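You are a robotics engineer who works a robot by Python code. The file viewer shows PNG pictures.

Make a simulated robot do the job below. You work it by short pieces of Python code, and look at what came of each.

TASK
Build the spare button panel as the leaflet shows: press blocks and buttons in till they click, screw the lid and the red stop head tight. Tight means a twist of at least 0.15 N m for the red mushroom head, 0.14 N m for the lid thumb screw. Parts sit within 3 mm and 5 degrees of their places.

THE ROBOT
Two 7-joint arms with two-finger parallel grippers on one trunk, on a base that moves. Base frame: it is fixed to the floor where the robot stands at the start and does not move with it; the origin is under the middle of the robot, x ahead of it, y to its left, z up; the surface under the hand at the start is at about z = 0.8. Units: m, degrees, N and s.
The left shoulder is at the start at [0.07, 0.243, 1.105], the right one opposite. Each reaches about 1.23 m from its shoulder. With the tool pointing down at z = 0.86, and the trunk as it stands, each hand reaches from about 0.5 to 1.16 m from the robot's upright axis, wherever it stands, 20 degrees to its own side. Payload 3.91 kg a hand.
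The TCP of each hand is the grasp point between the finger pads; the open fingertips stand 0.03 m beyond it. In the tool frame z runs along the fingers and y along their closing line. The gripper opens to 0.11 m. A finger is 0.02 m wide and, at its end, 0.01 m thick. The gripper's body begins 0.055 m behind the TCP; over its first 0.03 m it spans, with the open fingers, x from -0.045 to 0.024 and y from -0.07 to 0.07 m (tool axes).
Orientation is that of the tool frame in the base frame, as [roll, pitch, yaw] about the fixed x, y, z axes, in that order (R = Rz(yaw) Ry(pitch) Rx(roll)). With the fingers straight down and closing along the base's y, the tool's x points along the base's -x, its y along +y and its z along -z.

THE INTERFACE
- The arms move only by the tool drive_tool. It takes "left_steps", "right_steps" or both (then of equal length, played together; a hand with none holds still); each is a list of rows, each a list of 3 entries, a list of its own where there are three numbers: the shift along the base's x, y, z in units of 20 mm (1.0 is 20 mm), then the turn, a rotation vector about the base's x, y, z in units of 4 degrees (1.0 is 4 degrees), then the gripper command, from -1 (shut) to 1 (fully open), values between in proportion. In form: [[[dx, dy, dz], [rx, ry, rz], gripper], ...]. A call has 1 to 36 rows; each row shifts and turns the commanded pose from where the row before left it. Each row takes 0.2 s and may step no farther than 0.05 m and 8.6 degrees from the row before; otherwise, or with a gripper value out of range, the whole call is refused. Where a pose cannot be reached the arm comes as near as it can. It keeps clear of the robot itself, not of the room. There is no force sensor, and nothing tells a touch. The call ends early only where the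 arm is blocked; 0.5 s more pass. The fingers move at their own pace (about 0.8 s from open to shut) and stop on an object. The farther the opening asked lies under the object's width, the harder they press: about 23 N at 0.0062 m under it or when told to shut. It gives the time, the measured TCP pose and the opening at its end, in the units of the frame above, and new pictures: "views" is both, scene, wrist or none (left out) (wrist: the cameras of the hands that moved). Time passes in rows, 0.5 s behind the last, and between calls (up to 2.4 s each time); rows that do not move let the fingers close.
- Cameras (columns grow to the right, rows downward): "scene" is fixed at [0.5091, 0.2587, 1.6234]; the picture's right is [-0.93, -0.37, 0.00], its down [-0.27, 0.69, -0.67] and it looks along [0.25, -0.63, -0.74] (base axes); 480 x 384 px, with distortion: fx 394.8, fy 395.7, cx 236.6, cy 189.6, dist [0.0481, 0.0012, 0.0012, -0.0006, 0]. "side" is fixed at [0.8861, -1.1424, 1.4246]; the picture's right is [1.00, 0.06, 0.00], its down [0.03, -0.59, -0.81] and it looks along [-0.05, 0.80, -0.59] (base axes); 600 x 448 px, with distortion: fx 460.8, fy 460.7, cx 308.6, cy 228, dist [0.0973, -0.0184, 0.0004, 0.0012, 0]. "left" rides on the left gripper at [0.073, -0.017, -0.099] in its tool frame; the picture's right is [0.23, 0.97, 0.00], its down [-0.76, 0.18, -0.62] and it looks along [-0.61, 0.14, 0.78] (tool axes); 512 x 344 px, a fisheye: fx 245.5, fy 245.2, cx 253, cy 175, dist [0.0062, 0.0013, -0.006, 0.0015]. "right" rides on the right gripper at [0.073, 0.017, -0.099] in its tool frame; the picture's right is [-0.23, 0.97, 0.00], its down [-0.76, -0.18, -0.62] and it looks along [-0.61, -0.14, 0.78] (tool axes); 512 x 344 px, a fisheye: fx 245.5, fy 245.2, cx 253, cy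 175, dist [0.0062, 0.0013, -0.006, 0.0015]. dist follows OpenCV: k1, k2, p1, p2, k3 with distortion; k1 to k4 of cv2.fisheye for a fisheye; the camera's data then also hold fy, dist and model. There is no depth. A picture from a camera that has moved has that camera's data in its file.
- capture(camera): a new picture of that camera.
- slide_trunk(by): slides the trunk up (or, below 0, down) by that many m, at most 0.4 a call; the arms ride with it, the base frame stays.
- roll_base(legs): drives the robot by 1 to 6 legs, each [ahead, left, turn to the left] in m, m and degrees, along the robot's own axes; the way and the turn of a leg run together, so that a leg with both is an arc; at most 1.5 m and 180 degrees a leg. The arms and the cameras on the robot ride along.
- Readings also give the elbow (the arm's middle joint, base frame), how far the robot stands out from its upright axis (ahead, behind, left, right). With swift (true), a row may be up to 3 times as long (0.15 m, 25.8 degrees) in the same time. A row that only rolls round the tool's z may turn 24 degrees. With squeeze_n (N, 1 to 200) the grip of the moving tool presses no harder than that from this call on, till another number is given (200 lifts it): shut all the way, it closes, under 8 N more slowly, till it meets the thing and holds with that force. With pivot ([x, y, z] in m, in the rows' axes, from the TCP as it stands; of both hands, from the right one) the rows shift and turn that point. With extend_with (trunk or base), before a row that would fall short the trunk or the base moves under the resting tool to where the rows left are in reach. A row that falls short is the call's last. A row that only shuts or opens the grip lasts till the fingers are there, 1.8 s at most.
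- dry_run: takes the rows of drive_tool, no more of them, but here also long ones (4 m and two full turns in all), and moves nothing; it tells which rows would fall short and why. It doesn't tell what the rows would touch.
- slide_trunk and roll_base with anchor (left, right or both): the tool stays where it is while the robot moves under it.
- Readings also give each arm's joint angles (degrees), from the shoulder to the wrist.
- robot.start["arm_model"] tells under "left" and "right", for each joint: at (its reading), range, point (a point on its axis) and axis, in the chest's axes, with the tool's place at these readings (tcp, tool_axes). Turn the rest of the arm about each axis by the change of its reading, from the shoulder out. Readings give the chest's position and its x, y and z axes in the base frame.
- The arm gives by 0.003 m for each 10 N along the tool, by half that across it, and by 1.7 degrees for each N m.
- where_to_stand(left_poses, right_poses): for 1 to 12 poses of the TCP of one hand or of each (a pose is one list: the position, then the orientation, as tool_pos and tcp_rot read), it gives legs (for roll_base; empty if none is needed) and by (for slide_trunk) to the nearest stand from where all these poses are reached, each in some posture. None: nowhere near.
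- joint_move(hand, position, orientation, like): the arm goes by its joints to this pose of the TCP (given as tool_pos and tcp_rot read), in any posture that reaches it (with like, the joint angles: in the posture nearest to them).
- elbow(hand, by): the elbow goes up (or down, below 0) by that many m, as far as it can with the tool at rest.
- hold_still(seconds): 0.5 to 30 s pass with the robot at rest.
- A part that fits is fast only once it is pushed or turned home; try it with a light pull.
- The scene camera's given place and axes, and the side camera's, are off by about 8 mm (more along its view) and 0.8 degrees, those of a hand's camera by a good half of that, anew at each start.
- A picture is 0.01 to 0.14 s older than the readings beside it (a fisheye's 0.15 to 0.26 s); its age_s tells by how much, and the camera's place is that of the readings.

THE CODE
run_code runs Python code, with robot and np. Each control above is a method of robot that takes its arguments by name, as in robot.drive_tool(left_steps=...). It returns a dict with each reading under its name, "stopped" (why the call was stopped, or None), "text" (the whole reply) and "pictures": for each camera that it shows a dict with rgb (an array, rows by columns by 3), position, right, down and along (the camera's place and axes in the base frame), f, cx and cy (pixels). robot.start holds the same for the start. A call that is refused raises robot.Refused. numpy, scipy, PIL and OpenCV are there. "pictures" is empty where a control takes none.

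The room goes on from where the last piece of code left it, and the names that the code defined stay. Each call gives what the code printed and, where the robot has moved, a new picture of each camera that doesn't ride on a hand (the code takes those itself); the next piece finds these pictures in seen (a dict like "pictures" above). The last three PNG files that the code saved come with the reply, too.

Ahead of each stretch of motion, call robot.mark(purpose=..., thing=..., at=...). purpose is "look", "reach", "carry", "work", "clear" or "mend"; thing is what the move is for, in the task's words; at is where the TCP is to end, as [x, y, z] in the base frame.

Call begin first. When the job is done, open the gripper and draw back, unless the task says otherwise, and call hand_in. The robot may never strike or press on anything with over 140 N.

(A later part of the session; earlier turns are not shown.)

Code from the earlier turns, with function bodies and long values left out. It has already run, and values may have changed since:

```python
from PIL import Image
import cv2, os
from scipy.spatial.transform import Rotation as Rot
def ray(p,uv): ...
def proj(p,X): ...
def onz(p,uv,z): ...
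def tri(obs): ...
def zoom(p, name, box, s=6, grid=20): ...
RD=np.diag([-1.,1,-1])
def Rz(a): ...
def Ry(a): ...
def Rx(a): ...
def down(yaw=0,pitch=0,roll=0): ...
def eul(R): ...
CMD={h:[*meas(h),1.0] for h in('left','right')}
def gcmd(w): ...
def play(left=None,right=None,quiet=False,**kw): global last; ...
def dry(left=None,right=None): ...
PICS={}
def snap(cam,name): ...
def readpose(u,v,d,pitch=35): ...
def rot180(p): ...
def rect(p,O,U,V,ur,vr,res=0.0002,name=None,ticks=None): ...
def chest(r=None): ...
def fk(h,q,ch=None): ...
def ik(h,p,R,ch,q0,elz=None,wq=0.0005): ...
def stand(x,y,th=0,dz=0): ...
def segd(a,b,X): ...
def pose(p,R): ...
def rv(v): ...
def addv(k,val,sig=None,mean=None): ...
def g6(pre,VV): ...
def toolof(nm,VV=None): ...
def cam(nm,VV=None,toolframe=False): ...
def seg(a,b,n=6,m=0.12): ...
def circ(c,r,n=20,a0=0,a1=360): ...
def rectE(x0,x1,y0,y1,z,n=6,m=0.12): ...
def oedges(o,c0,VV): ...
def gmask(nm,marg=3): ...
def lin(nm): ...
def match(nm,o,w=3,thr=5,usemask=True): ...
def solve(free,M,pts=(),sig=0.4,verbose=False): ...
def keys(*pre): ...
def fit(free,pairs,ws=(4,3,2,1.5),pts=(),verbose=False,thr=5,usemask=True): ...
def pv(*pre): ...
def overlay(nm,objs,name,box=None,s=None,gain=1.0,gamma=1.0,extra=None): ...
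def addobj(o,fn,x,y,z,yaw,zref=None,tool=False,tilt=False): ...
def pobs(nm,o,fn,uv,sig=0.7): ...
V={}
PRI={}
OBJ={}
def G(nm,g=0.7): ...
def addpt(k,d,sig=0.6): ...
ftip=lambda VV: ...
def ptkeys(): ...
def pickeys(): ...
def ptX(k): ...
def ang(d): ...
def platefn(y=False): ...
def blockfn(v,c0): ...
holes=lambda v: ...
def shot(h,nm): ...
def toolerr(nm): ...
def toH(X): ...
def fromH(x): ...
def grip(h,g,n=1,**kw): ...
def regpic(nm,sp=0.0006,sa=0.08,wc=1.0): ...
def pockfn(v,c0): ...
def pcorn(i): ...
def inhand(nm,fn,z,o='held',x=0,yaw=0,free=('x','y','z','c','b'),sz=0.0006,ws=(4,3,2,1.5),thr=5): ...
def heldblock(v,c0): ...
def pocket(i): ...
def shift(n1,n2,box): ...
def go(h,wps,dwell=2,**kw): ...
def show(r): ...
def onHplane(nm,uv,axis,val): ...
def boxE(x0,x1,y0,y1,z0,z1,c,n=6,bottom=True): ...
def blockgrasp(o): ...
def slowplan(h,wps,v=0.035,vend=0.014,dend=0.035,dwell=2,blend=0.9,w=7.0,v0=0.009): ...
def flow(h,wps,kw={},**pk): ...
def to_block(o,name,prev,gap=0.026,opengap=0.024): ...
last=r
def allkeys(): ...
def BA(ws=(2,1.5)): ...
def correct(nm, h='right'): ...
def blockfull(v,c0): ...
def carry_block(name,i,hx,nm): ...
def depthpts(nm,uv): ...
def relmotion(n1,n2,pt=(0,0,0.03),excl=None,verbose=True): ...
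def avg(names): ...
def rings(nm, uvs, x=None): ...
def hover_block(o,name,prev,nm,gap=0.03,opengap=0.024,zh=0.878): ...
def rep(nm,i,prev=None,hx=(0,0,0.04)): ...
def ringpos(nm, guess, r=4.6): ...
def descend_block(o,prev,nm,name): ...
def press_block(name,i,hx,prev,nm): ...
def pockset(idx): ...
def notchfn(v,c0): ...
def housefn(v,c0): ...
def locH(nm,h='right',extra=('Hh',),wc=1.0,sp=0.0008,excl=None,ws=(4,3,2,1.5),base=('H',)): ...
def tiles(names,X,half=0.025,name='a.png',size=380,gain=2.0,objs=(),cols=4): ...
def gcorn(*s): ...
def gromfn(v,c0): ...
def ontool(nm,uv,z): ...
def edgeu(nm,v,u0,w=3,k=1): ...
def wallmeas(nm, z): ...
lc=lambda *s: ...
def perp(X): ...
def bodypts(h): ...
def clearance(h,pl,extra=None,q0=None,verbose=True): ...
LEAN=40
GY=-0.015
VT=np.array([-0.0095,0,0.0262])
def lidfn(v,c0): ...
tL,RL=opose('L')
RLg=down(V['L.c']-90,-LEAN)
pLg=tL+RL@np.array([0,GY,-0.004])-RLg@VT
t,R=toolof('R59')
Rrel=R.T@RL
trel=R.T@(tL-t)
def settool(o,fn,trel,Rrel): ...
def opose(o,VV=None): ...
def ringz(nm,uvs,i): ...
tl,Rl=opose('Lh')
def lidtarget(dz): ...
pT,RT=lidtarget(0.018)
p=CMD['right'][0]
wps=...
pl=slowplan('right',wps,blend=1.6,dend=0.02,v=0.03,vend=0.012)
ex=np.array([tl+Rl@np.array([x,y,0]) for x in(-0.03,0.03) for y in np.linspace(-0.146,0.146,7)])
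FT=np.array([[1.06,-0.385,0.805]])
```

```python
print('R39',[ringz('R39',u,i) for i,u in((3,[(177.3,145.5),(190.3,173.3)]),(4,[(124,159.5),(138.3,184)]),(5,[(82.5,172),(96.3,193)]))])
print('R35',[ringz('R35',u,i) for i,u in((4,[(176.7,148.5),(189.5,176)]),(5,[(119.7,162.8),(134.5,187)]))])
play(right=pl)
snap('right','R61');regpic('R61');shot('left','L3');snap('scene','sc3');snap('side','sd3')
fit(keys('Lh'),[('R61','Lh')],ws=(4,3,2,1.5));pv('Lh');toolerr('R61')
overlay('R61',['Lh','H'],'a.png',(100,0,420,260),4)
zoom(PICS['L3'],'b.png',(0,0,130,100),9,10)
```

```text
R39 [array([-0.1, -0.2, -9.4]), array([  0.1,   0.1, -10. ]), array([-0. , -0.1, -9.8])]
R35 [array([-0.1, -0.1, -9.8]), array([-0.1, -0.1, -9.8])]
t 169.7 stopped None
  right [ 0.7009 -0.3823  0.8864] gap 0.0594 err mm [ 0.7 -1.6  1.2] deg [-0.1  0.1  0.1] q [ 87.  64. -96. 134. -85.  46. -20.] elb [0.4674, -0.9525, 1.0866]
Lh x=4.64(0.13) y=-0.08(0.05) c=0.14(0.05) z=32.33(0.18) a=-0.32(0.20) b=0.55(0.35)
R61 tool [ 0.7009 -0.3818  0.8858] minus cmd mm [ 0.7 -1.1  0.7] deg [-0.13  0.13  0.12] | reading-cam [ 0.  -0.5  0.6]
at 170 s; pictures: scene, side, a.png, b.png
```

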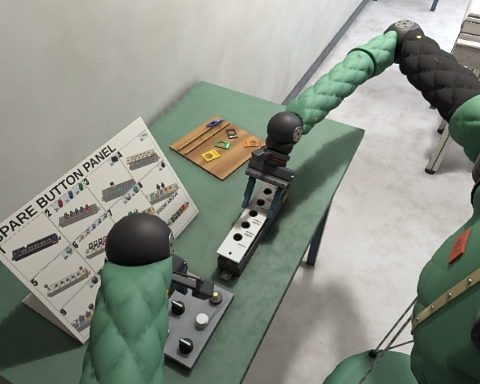

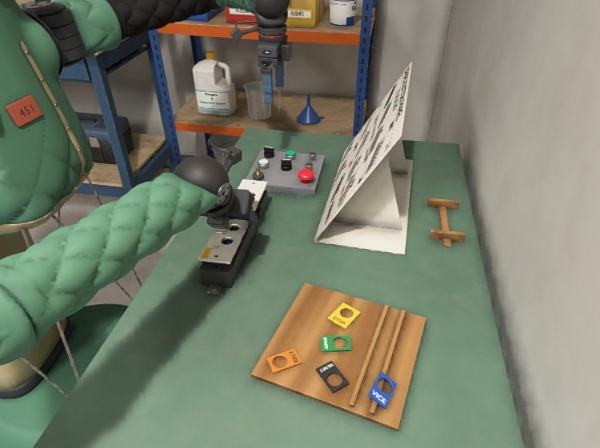

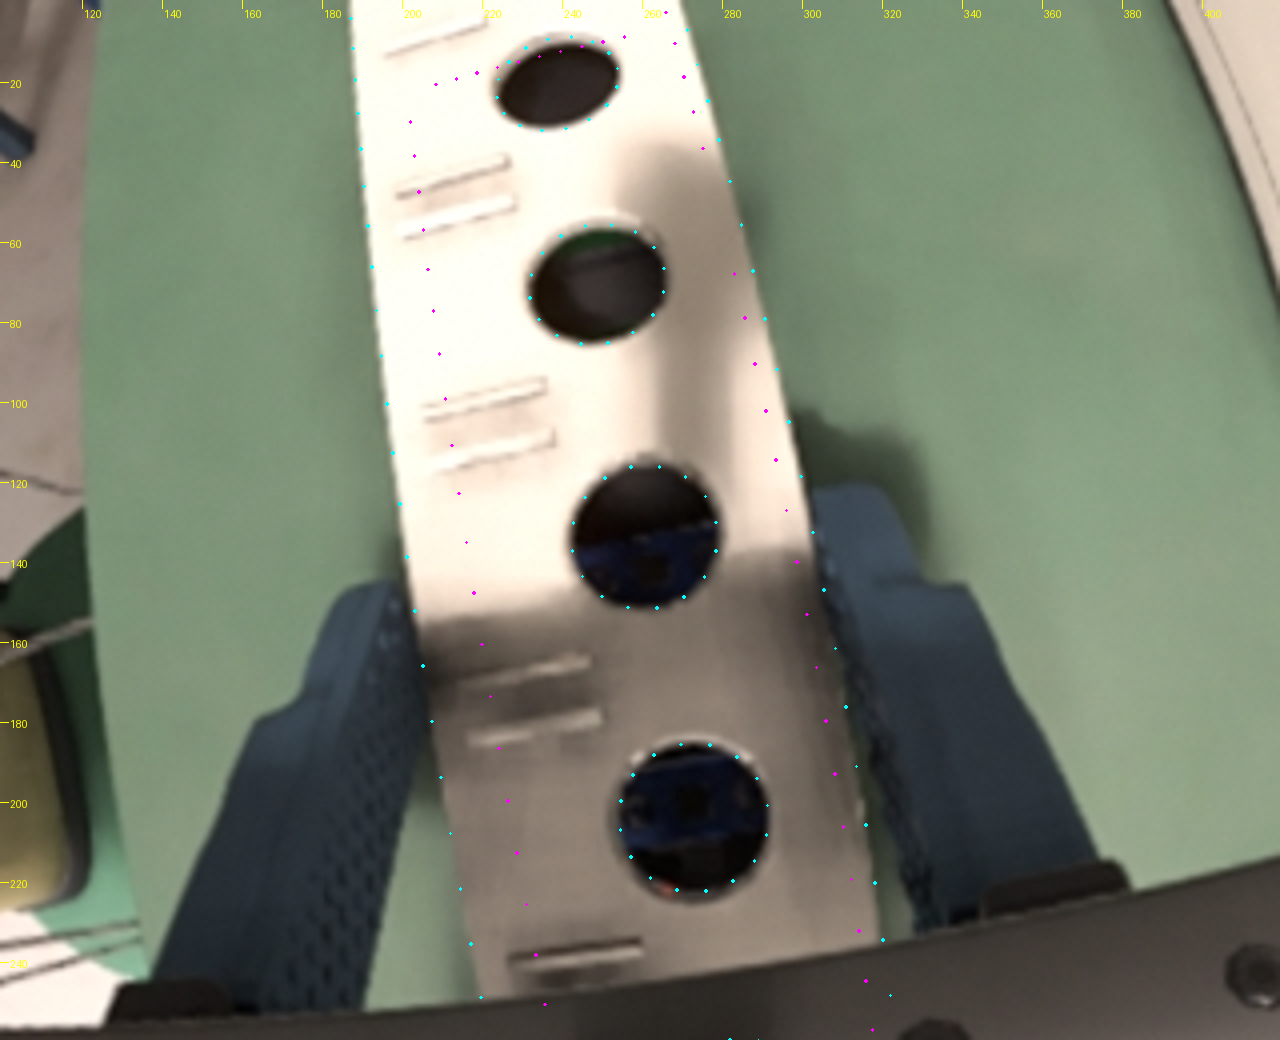

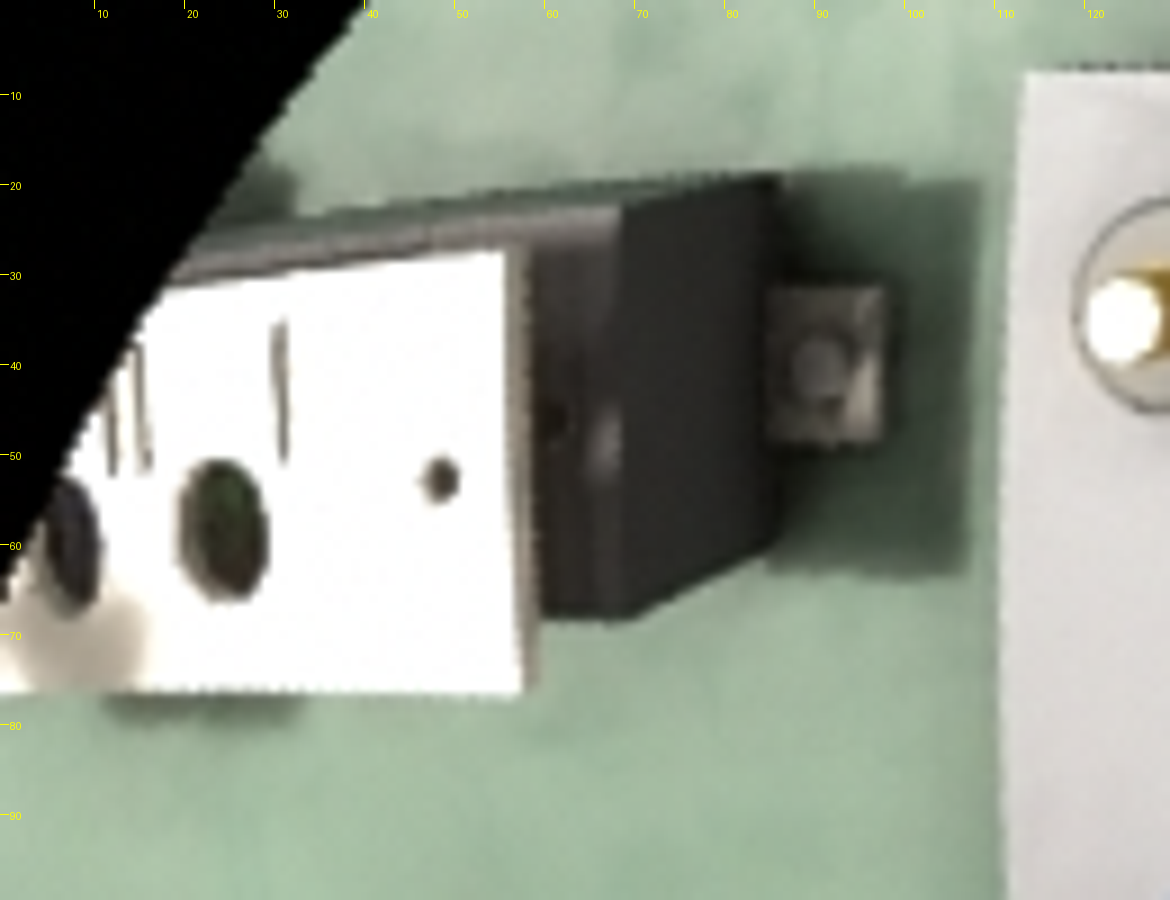

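```python
OBJ['L0']=dict(fn=lidfn);[addv('L0.'+k,V['L.'+k]) for k in 'xyzc']
def lidworld(nr,nl,nsc,nsd,name='a.png'):
    regpic(nl,sp=0.001,wc=0)
    for s in 'xyzabc': V['P_%s.%s'%(nl,s)]=V['P_L2.'+s]
    # left camera: tie to L2 through the holder (it has not moved)
    a,b=PICS['L2'],PICS[nl];b.update({k:a[k] for k in('position','right','down','along')})
    print('left shift',shift('L2',nl,(110,0,270,90)))
    t,R=toolof(nr);tl,Rl=opose('Lh');tw=t+R@tl;Rw=R@Rl;tH,RH_=opose('H')
    e=Rot.from_matrix(RH_.T@Rw).as_euler('xyz',degrees=True);x=toH(tw);print('from hand',np.round(x*1e3,1),np.round(e,2))
    addobj('Lw',lidtop,*x,e[2],tilt=True);V['Lw.a'],V['Lw.b']=e[:2];OBJ['Lw']['parent']='H'
    for k,v in zip('xyz',x): PRI['Lw.'+k]=(v,0.0008)
    for k,v in zip('abc',e): PRI['Lw.'+k]=(v,0.3)
    fit(keys('Lw'),[(n,'Lw') for n in(nl,nsc,nsd)],ws=(2,1.5,1.5));pv('Lw')
    ims=[]
    for n,box,s in((nl,(0,10,100,90),6),(nsc,(205,175,300,280),4.6),(nsd,(190,175,280,290),4.2)):
        overlay(n,['Lw','H'],'tmp.png',box,s);ims.append(Image.open('tmp.png').copy())
    os.remove('tmp.png');W=Image.new('RGB',(sum(m.width for m in ims),490));x0=0
    for m in ims: W.paste(m,(x0,0));x0+=m.width
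    W.save(name)
def lidtop(v,c0):
    w,l=v['Ld.w'],v['Ld.l'];sx=np.sign(c0[0]);sy=np.sign(c0[1]);T=v['Ld.t']
    E=[]
    for s in(1,-1):
        z=-T if (s==sx and abs(c0[0])>0.05) else 0
        E+=[seg((s*w,-l,z),(s*w,l,z),30,0.02)]
        E+=[seg((-w,s*l,-T if s==sy else 0),(w,s*l,-T if s==sy else 0),10)]
    return E+[circ((v['Ld.sx'],-v['Ld.sy0'],-T/2),0.0025,8),circ((v['Ld.sx'],v['Ld.sy1'],-T/2),0.0025,8)]
PICS['sc3']['excl']=[(235,165,295,215)];PICS['sd3']['excl']=[(205,188,262,228)]
lidworld('R61','L3','sc3','sd3')
print(onHplane('L3',[(55.5,27.3),(57.5,76.5),(58.3,26.5),(59.5,75)],1,0.1455))
```

```text
left shift (0.9905, array([ 0.1416, -0.3316], dtype=float32))
from hand [ 0.7 -1.1 22.8] [-0.61  0.29  0.13]
Lw x=2.18(0.12) y=-0.65(0.19) c=-0.16(0.06) z=25.54(0.15) a=-0.51(0.08) b=0.29(0.25)
[[-0.0279  0.1455  0.0237]
 [ 0.0319  0.1455  0.0243]
 [-0.0279  0.1455  0.0186]
 [ 0.0314  0.1455  0.0202]]
at 170 s; pictures: a.png
```

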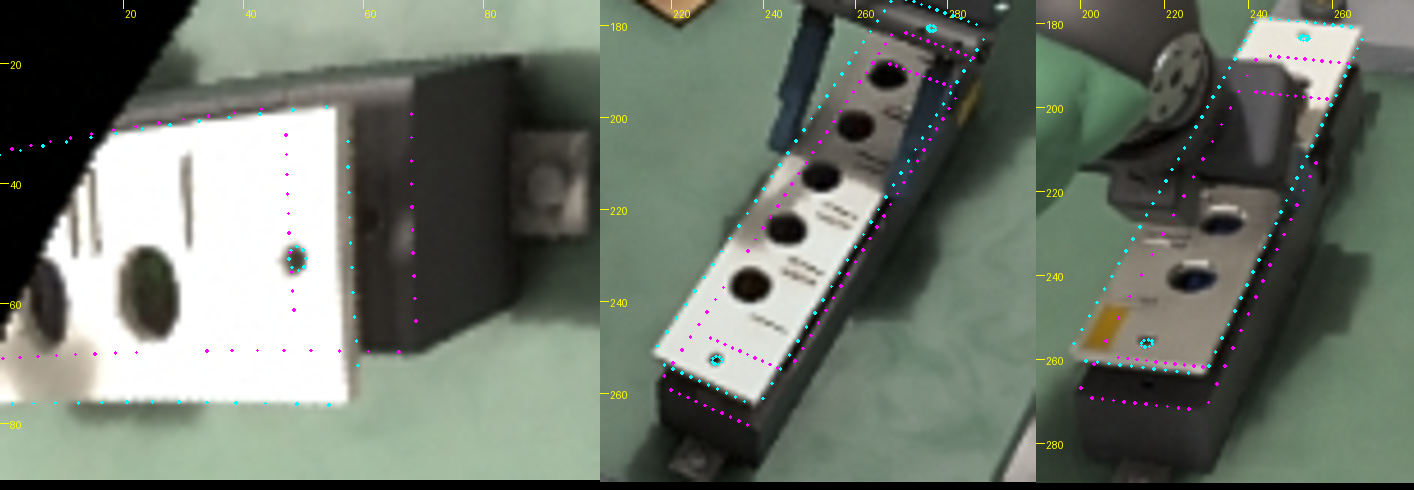

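```python
def movelid(dx,dy,dz,da=0,dc=0,db=0,n=None,**kw):
    # shift and turn the lid about its own centre, in housing axes
    p,R,g=CMD['right'];tl,Rl=opose('Lh');RH_=opose('H')[1];c=p+R@tl
    Q=RH_@rv([da,db,dc])@RH_.T;R2=Q@R;p2=c+RH_@np.array([dx,dy,dz])-R2@tl
    return go('right',[(p2,R2,None)],v=0.006,quiet=True,**({'n':n} if n else {}),**kw)
def blob(nm,uv,r=3):
    a=PICS[nm]['rgb'].astype(float).mean(2)/255;a=a**2.2;c=np.array(uv,float)
    for _ in range(6):
        yy,xx=np.mgrid[int(c[1])-r-2:int(c[1])+r+3,int(c[0])-r-2:int(c[0])+r+3];d=np.hypot(xx-c[0],yy-c[1]);P_=a[yy,xx]
        bg=np.median(P_[(d>r)&(d<r+1.6)]);w=np.maximum(0,bg*0.93-P_)*(d<r+0.3);c=np.array([(w*xx).sum(),(w*yy).sum()])/w.sum()
    return c
REF={'sc':[blob('sc0',(230.5,258.7),2),blob('sc0',(276.4,187.2),2)],'sd':[blob('sd0',(252.8,191.8),2),blob('sd0',(216,265.8),2)],'L':[blob('L2',(60.6,46.2),3)]}
print(REF)
movelid(-0.0014,0.0008,-0.0165,da=0.55)
shot('right','R62');shot('left','L4');snap('scene','sc4');snap('side','sd4')
fit(keys('Lh'),[('R62','Lh')],ws=(3,2,1.5));pv('Lh');toolerr('R62')
PICS['sc4']['excl']=[(235,165,295,220)];PICS['sd4']['excl']=[(205,193,262,233)]
lidworld('R62','L4','sc4','sd4')
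zoom(PICS['L4'],'b.png',(10,10,100,85),12,10);zoom(G('sd4'),'c.png',(192,235,250,295),14,10)
```

```text
{'sc': [array([230.6114, 258.91  ]), array([277.2289, 187.4732])], 'sd': [array([252.9168, 192.0344]), array([215.7953, 265.9733])], 'L': [array([60.7205, 46.4473])]}
Lh x=5.00(0.12) y=-0.11(0.05) c=0.05(0.05) z=31.95(0.17) a=0.26(0.16) b=-0.03(0.34)
R62 tool [ 0.7    -0.381   0.8693] minus cmd mm [ 1.2 -1.1  0.9] deg [ 0.2   0.16 -0.02] | reading-cam [ 0.8 -0.9  0.3]
left shift (0.9966, array([ 0.2273, -0.1649], dtype=float32))
from hand [-0.2 -0.1  7.2] [ 0.85 -0.22 -0.1 ]
Lw x=0.82(0.12) y=0.14(0.19) c=-0.35(0.06) z=9.52(0.16) a=0.76(0.08) b=-0.16(0.26)
at 171 s; pictures: scene, side, a.png, b.png, c.png
```

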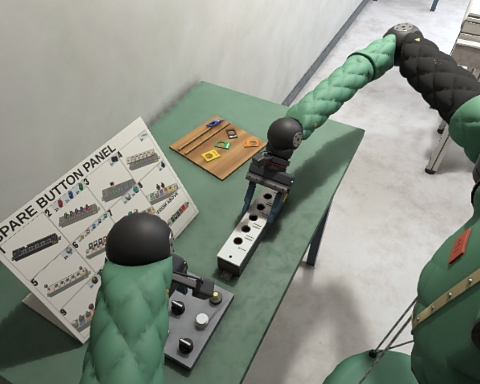

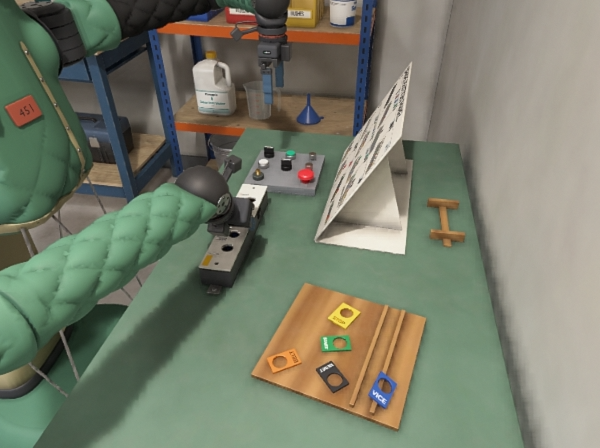

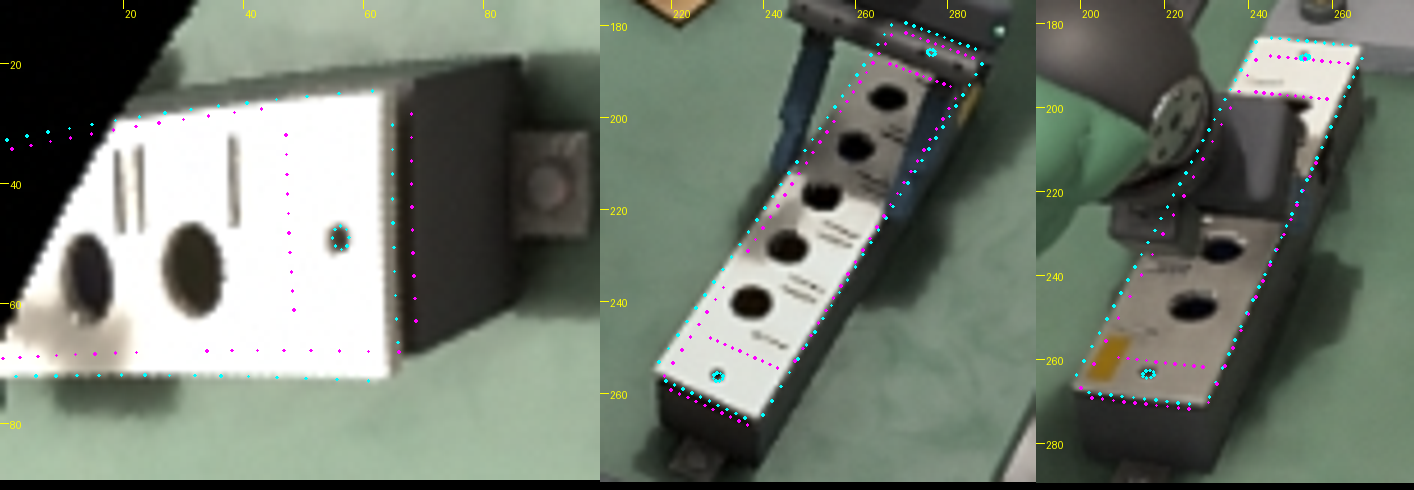

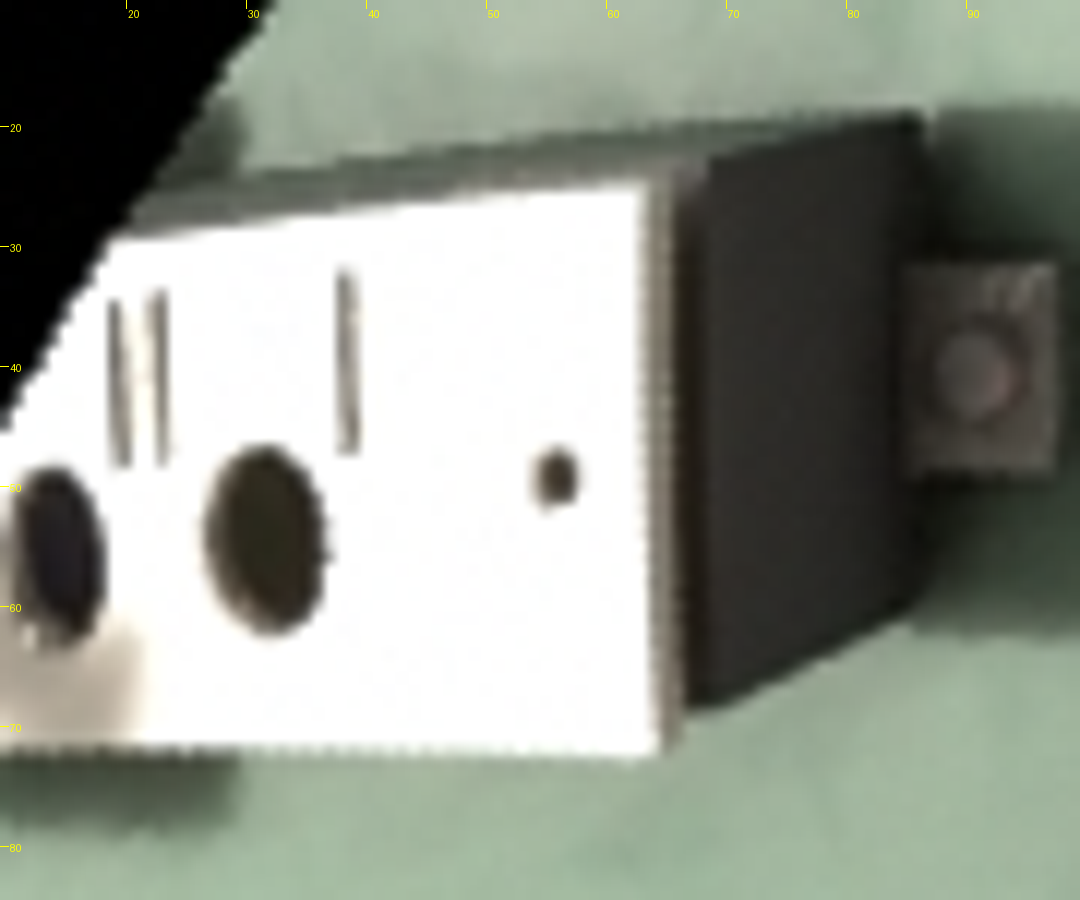

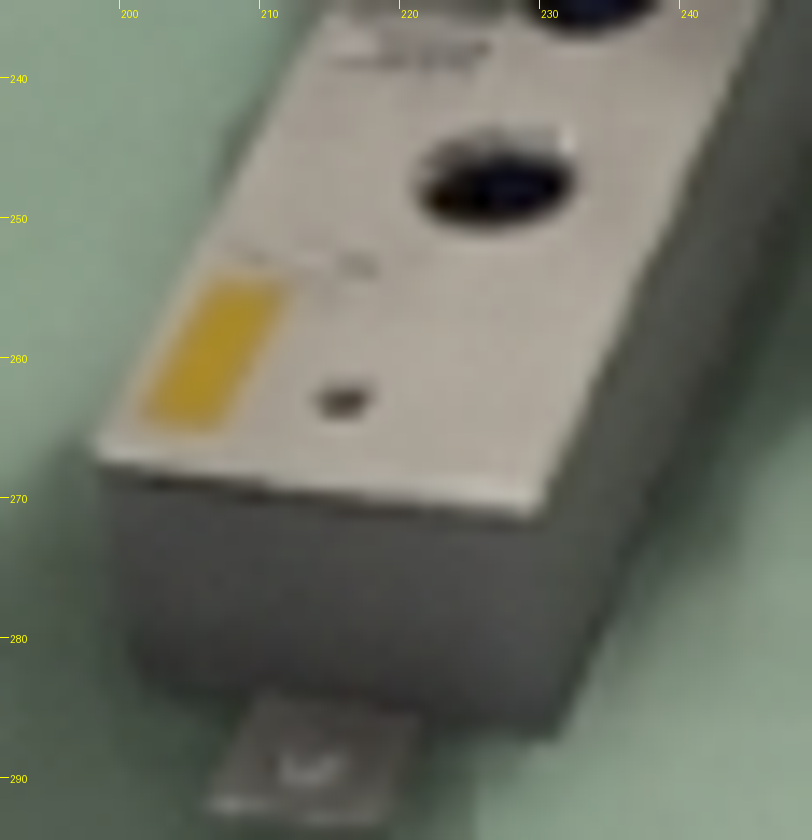

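```python
HOLE=[np.array([-0.0004,0.1327,0]),np.array([-0.0004,-0.1327,0])]
def holes_now(nl,nsc,nsd,zg=0.006):
    out=[]
    for j in(0,1):
        obs=[]
        for key,n,n0,r in(('L',nl,'L2',3),('sc',nsc,'sc0',2),('sd',nsd,'sd0',2)):
            if n is None or j>=len(REF[key]) or (key=='sc' and j==1): continue
            c=cam(n0);bias=REF[key][j]-proj(c,fromH(HOLE[j]))[0]
            if key=='L': bias=bias+shift('L2',n,(110,0,270,90))[1]
            u=blob(n,proj(c,fromH(HOLE[j]+[0,0,zg]))[0]+bias,r);obs.append((c,u-bias))
        if len(obs)>1: X,res=tri(obs);print('left hole',np.round((toH(X)-HOLE[j])*1e3,2),res)
        else:
            for z in(zg-0.002,zg,zg+0.002): print('right hole',np.round((toH(onz(obs[0][0],obs[0][1],V['H.z']+z)[0])-HOLE[j])*1e3,2))
holes_now('L4','sc4','sd4',0.007)
```

```text
left hole [ 1.1   1.14 11.82] [array([-0.2,  0.1]), array([-0.1,  0.1]), array([-0., -0.])]
right hole [0.05 2.4  5.  ]
right hole [1.   0.23 7.  ]
right hole [ 1.96 -1.93  9.  ]
at 171 s; pictures: none, as the robot has not moved
```

```python
movelid(-0.0009,0.0,-0.003,da=-0.6,dc=0.05,n=2)
def lidcheck(k,zg):
    shot('right','R'+k);shot('left','L'+k);snap('scene','sc'+k);snap('side','sd'+k)
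    fit(keys('Lh'),[('R'+k,'Lh')],ws=(3,2,1.5));pv('Lh');toolerr('R'+k)
    PICS['sc'+k]['excl']=[(235,165,295,222)];PICS['sd'+k]['excl']=[(205,195,262,235)]
    lidworld('R'+k,'L'+k,'sc'+k,'sd'+k);holes_now('L'+k,'sc'+k,'sd'+k,zg)
    zoom(PICS['L'+k],'b.png',(10,10,100,85),10,10);zoom(np.clip(255*(PICS['R'+k]['rgb']/255.*4)**0.8,0,255),'c.png',(215,0,315,235),4.5,20)
lidcheck('63',0.005)
```

```text
Lh x=5.20(0.12) y=-0.10(0.05) c=0.08(0.05) z=31.65(0.18) a=0.61(0.17) b=0.03(0.35)
R63 tool [ 0.7    -0.381   0.8682] minus cmd mm [ 2.  -1.4  2.5] deg [ 0.55  0.16 -0.05] | reading-cam [ 0.8 -0.9  1.2]
left shift (0.9939, array([ 0.1082, -0.2106], dtype=float32))
from hand [-0.3 -0.3  6.3] [ 0.94 -0.12 -0.04]
Lw x=0.81(0.12) y=0.00(0.19) c=-0.34(0.06) z=9.47(0.16) a=0.87(0.08) b=-0.10(0.25)
left hole [ 1.06  1.12 11.87] [array([-0.2,  0. ]), array([-0.1,  0.1]), array([-0., -0.])]
right hole [-0.75  4.24  3.  ]
right hole [0.2  2.07 5.  ]
right hole [ 1.16 -0.09  7.  ]
at 172 s; pictures: scene, side, a.png, b.png, c.png
```

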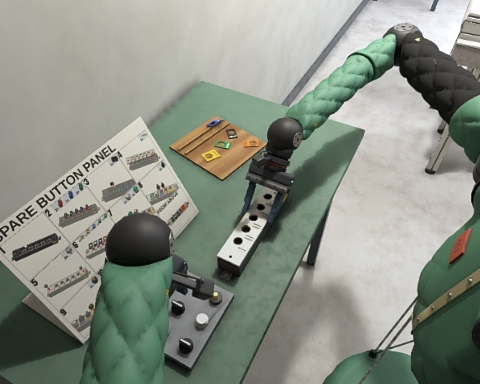

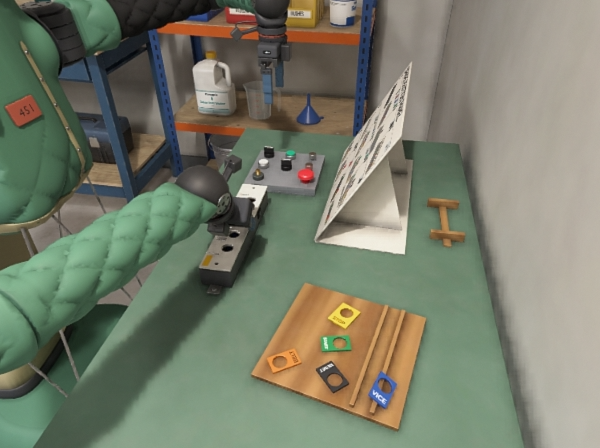

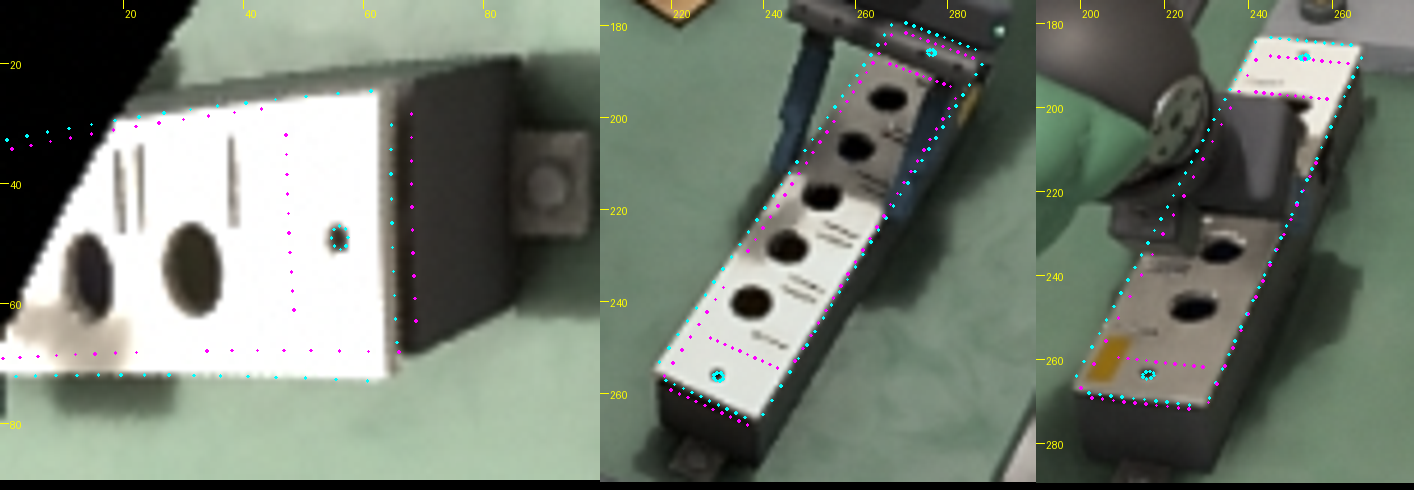

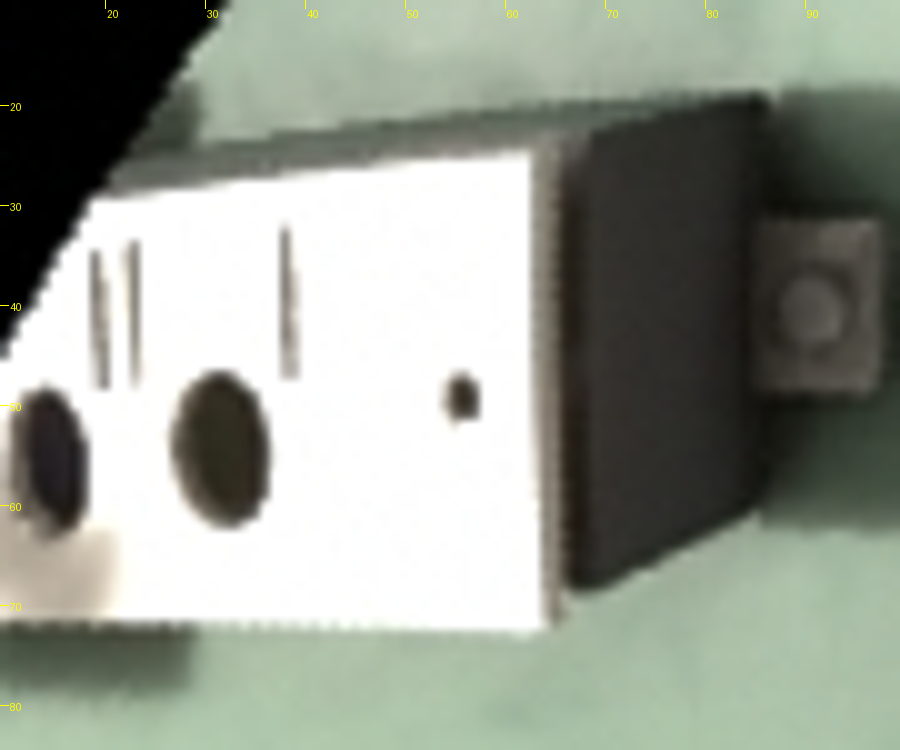

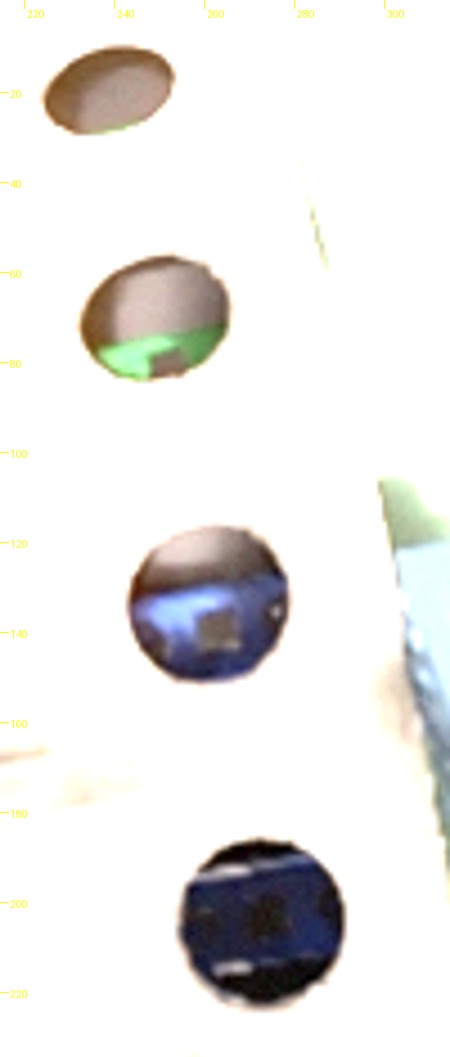

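```python
fs=sorted(f for f in os.listdir('pics') if f.endswith('scene.png'));print(fs[-12:])
zoom(G('sd63',0.6),'a.png',(225,180,285,275),10,10)
zoom(G('sd63',0.8),'b.png',(420,190,475,255),14,10)
ims=[Image.open('pics/'+f).convert('RGB').crop((215,215,265,275)).resize((350,420),Image.BICUBIC).point(lambda v:int(255*(v/255)**0.6)) for f in (fs[-10],fs[-8],fs[-6],fs[-1])]
W=Image.new('RGB',(1400,420));[W.paste(m,(350*i,0)) for i,m in enumerate(ims)];W.save('c.png')
```

```text
['228_scene.png', '232_scene.png', '235_scene.png', '238_scene.png', '242_scene.png', '244_scene.png', '248_scene.png', '250_scene.png', '254_scene.png', '256_scene.png', '260_scene.png', '262_scene.png']
at 172 s; pictures: a.png, b.png, c.png
```

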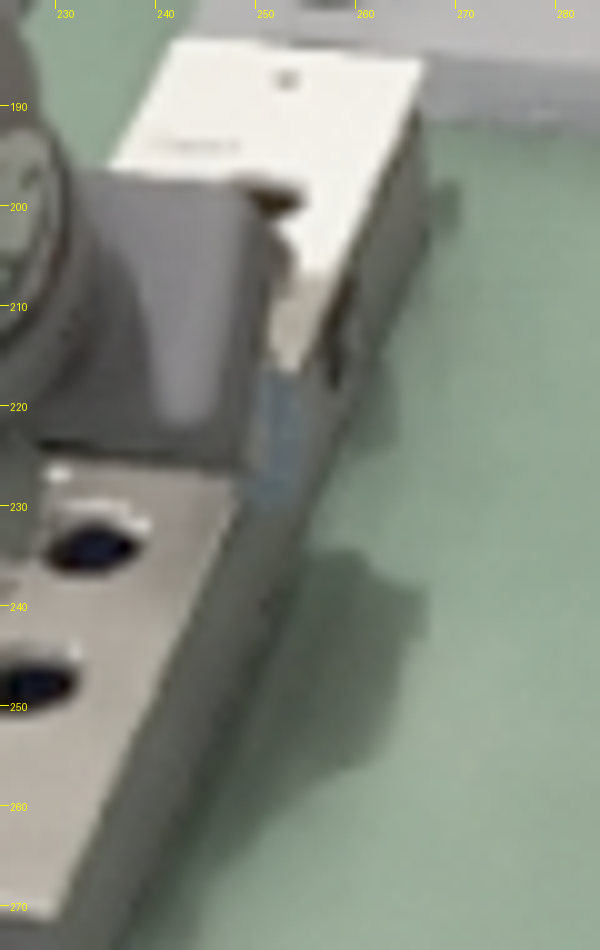

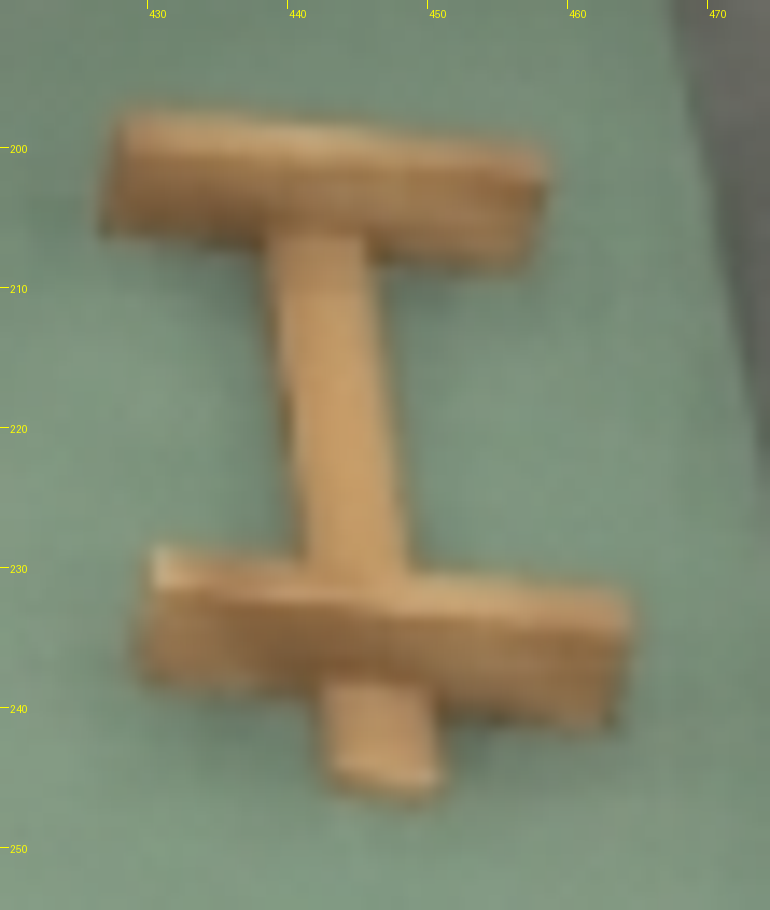

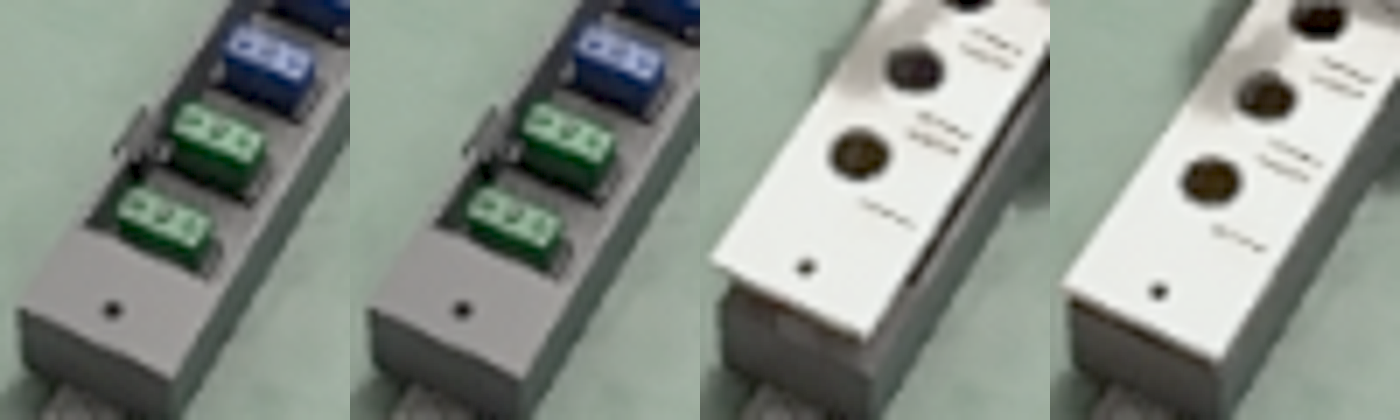

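```python
def loadpic(f,like,nm):
    p=dict(PICS[like]);p.pop('lin',None);p.pop('excl',None);p['rgb']=np.array(Image.open('pics/'+f).convert('RGB'));PICS[nm]=p
loadpic(fs[-9],'sc0','scG')
def gtop(v,c0): return rectE(-v['Gd.l'],v['Gd.l'],-v['Gd.w'],v['Gd.w'],0,5,0)
addobj('Gs',gtop,0.0275,0.0632,-0.0009,90);OBJ['Gs']['parent']='H'
overlay('scG',['Gs','H'],'a.png',(220,220,255,255),24,gamma=0.6)
ims=[Image.fromarray(np.clip(255*(PICS[k]['rgb']/255.*4)**0.7,0,255).astype(np.uint8)).crop((228,105,272,195)).resize((352,720),Image.BICUBIC) for k in('R52','R54','R55','R56')]
W=Image.new('RGB',(1408,720));[W.paste(m,(352*i,0)) for i,m in enumerate(ims)];W.save('b.png')
overlay('sd63',['Gs'],'c.png',(245,195,272,230),20,gamma=0.6)
X=tri([(cam('sd63'),(464.3,231.7)),(cam('R59'),(322.5,217.5))]);print('batten top',X)
print(onz(cam('sd63'),[(464.3,234.5),(463.5,241.7)],0.803),onz(cam('sd63'),[(464.3,234.5)],0.819))
```

```text
batten top (array([ 1.1847, -0.3217,  0.8195]), [array([-0.3, -0. ]), array([ 0.9, -0.1])])
[[ 1.1911 -0.3097  0.803 ]
 [ 1.184  -0.3354  0.803 ]] [[ 1.1834 -0.331   0.819 ]]
at 172 s; pictures: a.png, b.png, c.png
```

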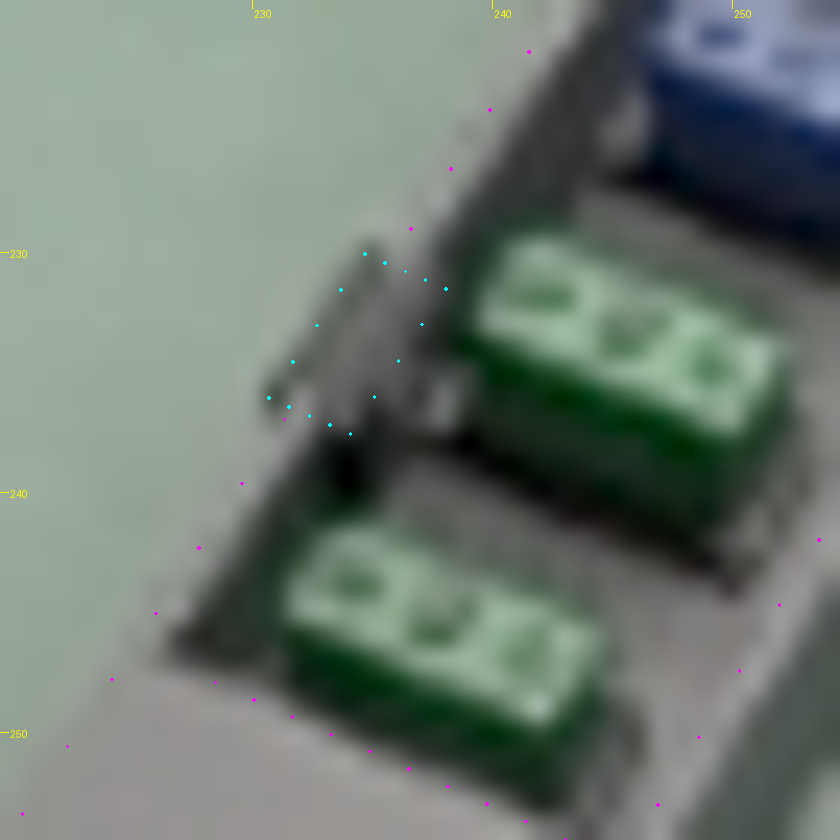

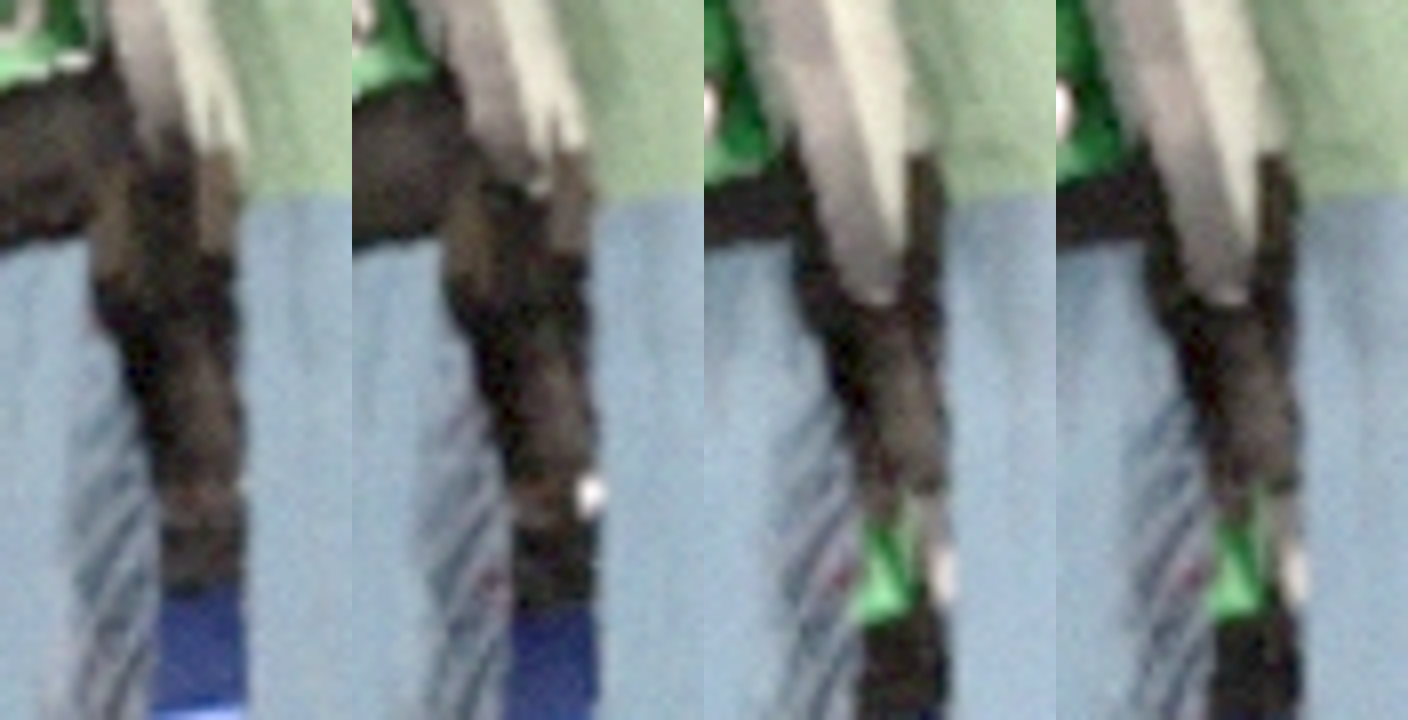

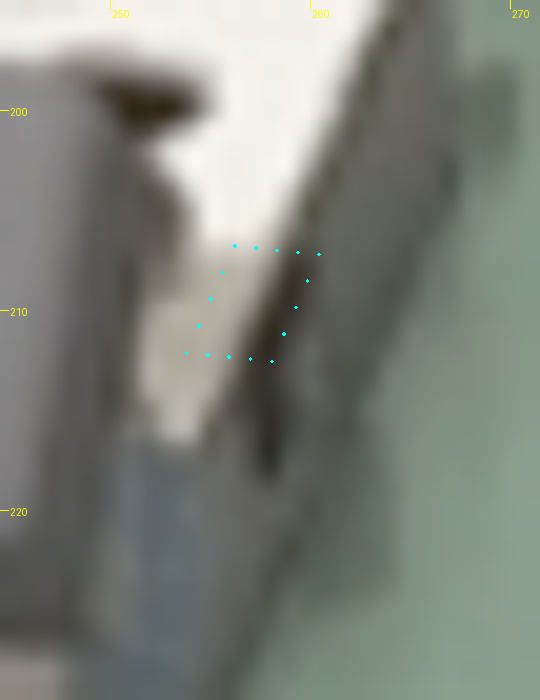

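```python
zoom(np.clip(255*(PICS['R63']['rgb']/255.*7)**0.7,0,255),'a.png',(245,180,300,228),14,10)
zoom(np.clip(255*(PICS['R63']['rgb']/255.*3)**0.7,0,255),'b.png',(225,50,290,158),9,10)
c=cam('R63');print('cam in H',toH(c['position']))
for z in(-0.007,-0.0085,-0.010,-0.012): print(z,np.round(onHplane('R63',[(274,202.5),(263.3,139),(251.7,80.5)],2,z)*1e3,1).tolist())
print('plunger z', [ringz('R47b',u,i) for i,u in((2,[(180.3,172.7)]),(3,[(124.5,184.3)]))])
zoom(PICS['R63'],'c.png',(0,0,512,270),2.8,20)
```

```text
cam in H [ 0.0182 -0.0307  0.1453]
-0.007 [[5.5, -42.0, -7.0], [5.8, -1.6, -7.0], [5.4, 39.6, -7.0]]
-0.0085 [[5.4, -42.1, -8.5], [5.7, -1.3, -8.5], [5.3, 40.3, -8.5]]
-0.01 [[5.3, -42.2, -10.0], [5.6, -1.0, -10.0], [5.1, 41.0, -10.0]]
-0.012 [[5.1, -42.4, -12.0], [5.4, -0.6, -12.0], [5.0, 41.9, -12.0]]
plunger z [array([-0.1, -0.1, -8.5]), array([-0.1, -0.1, -8.9])]
at 172 s; pictures: a.png, b.png, c.png
```

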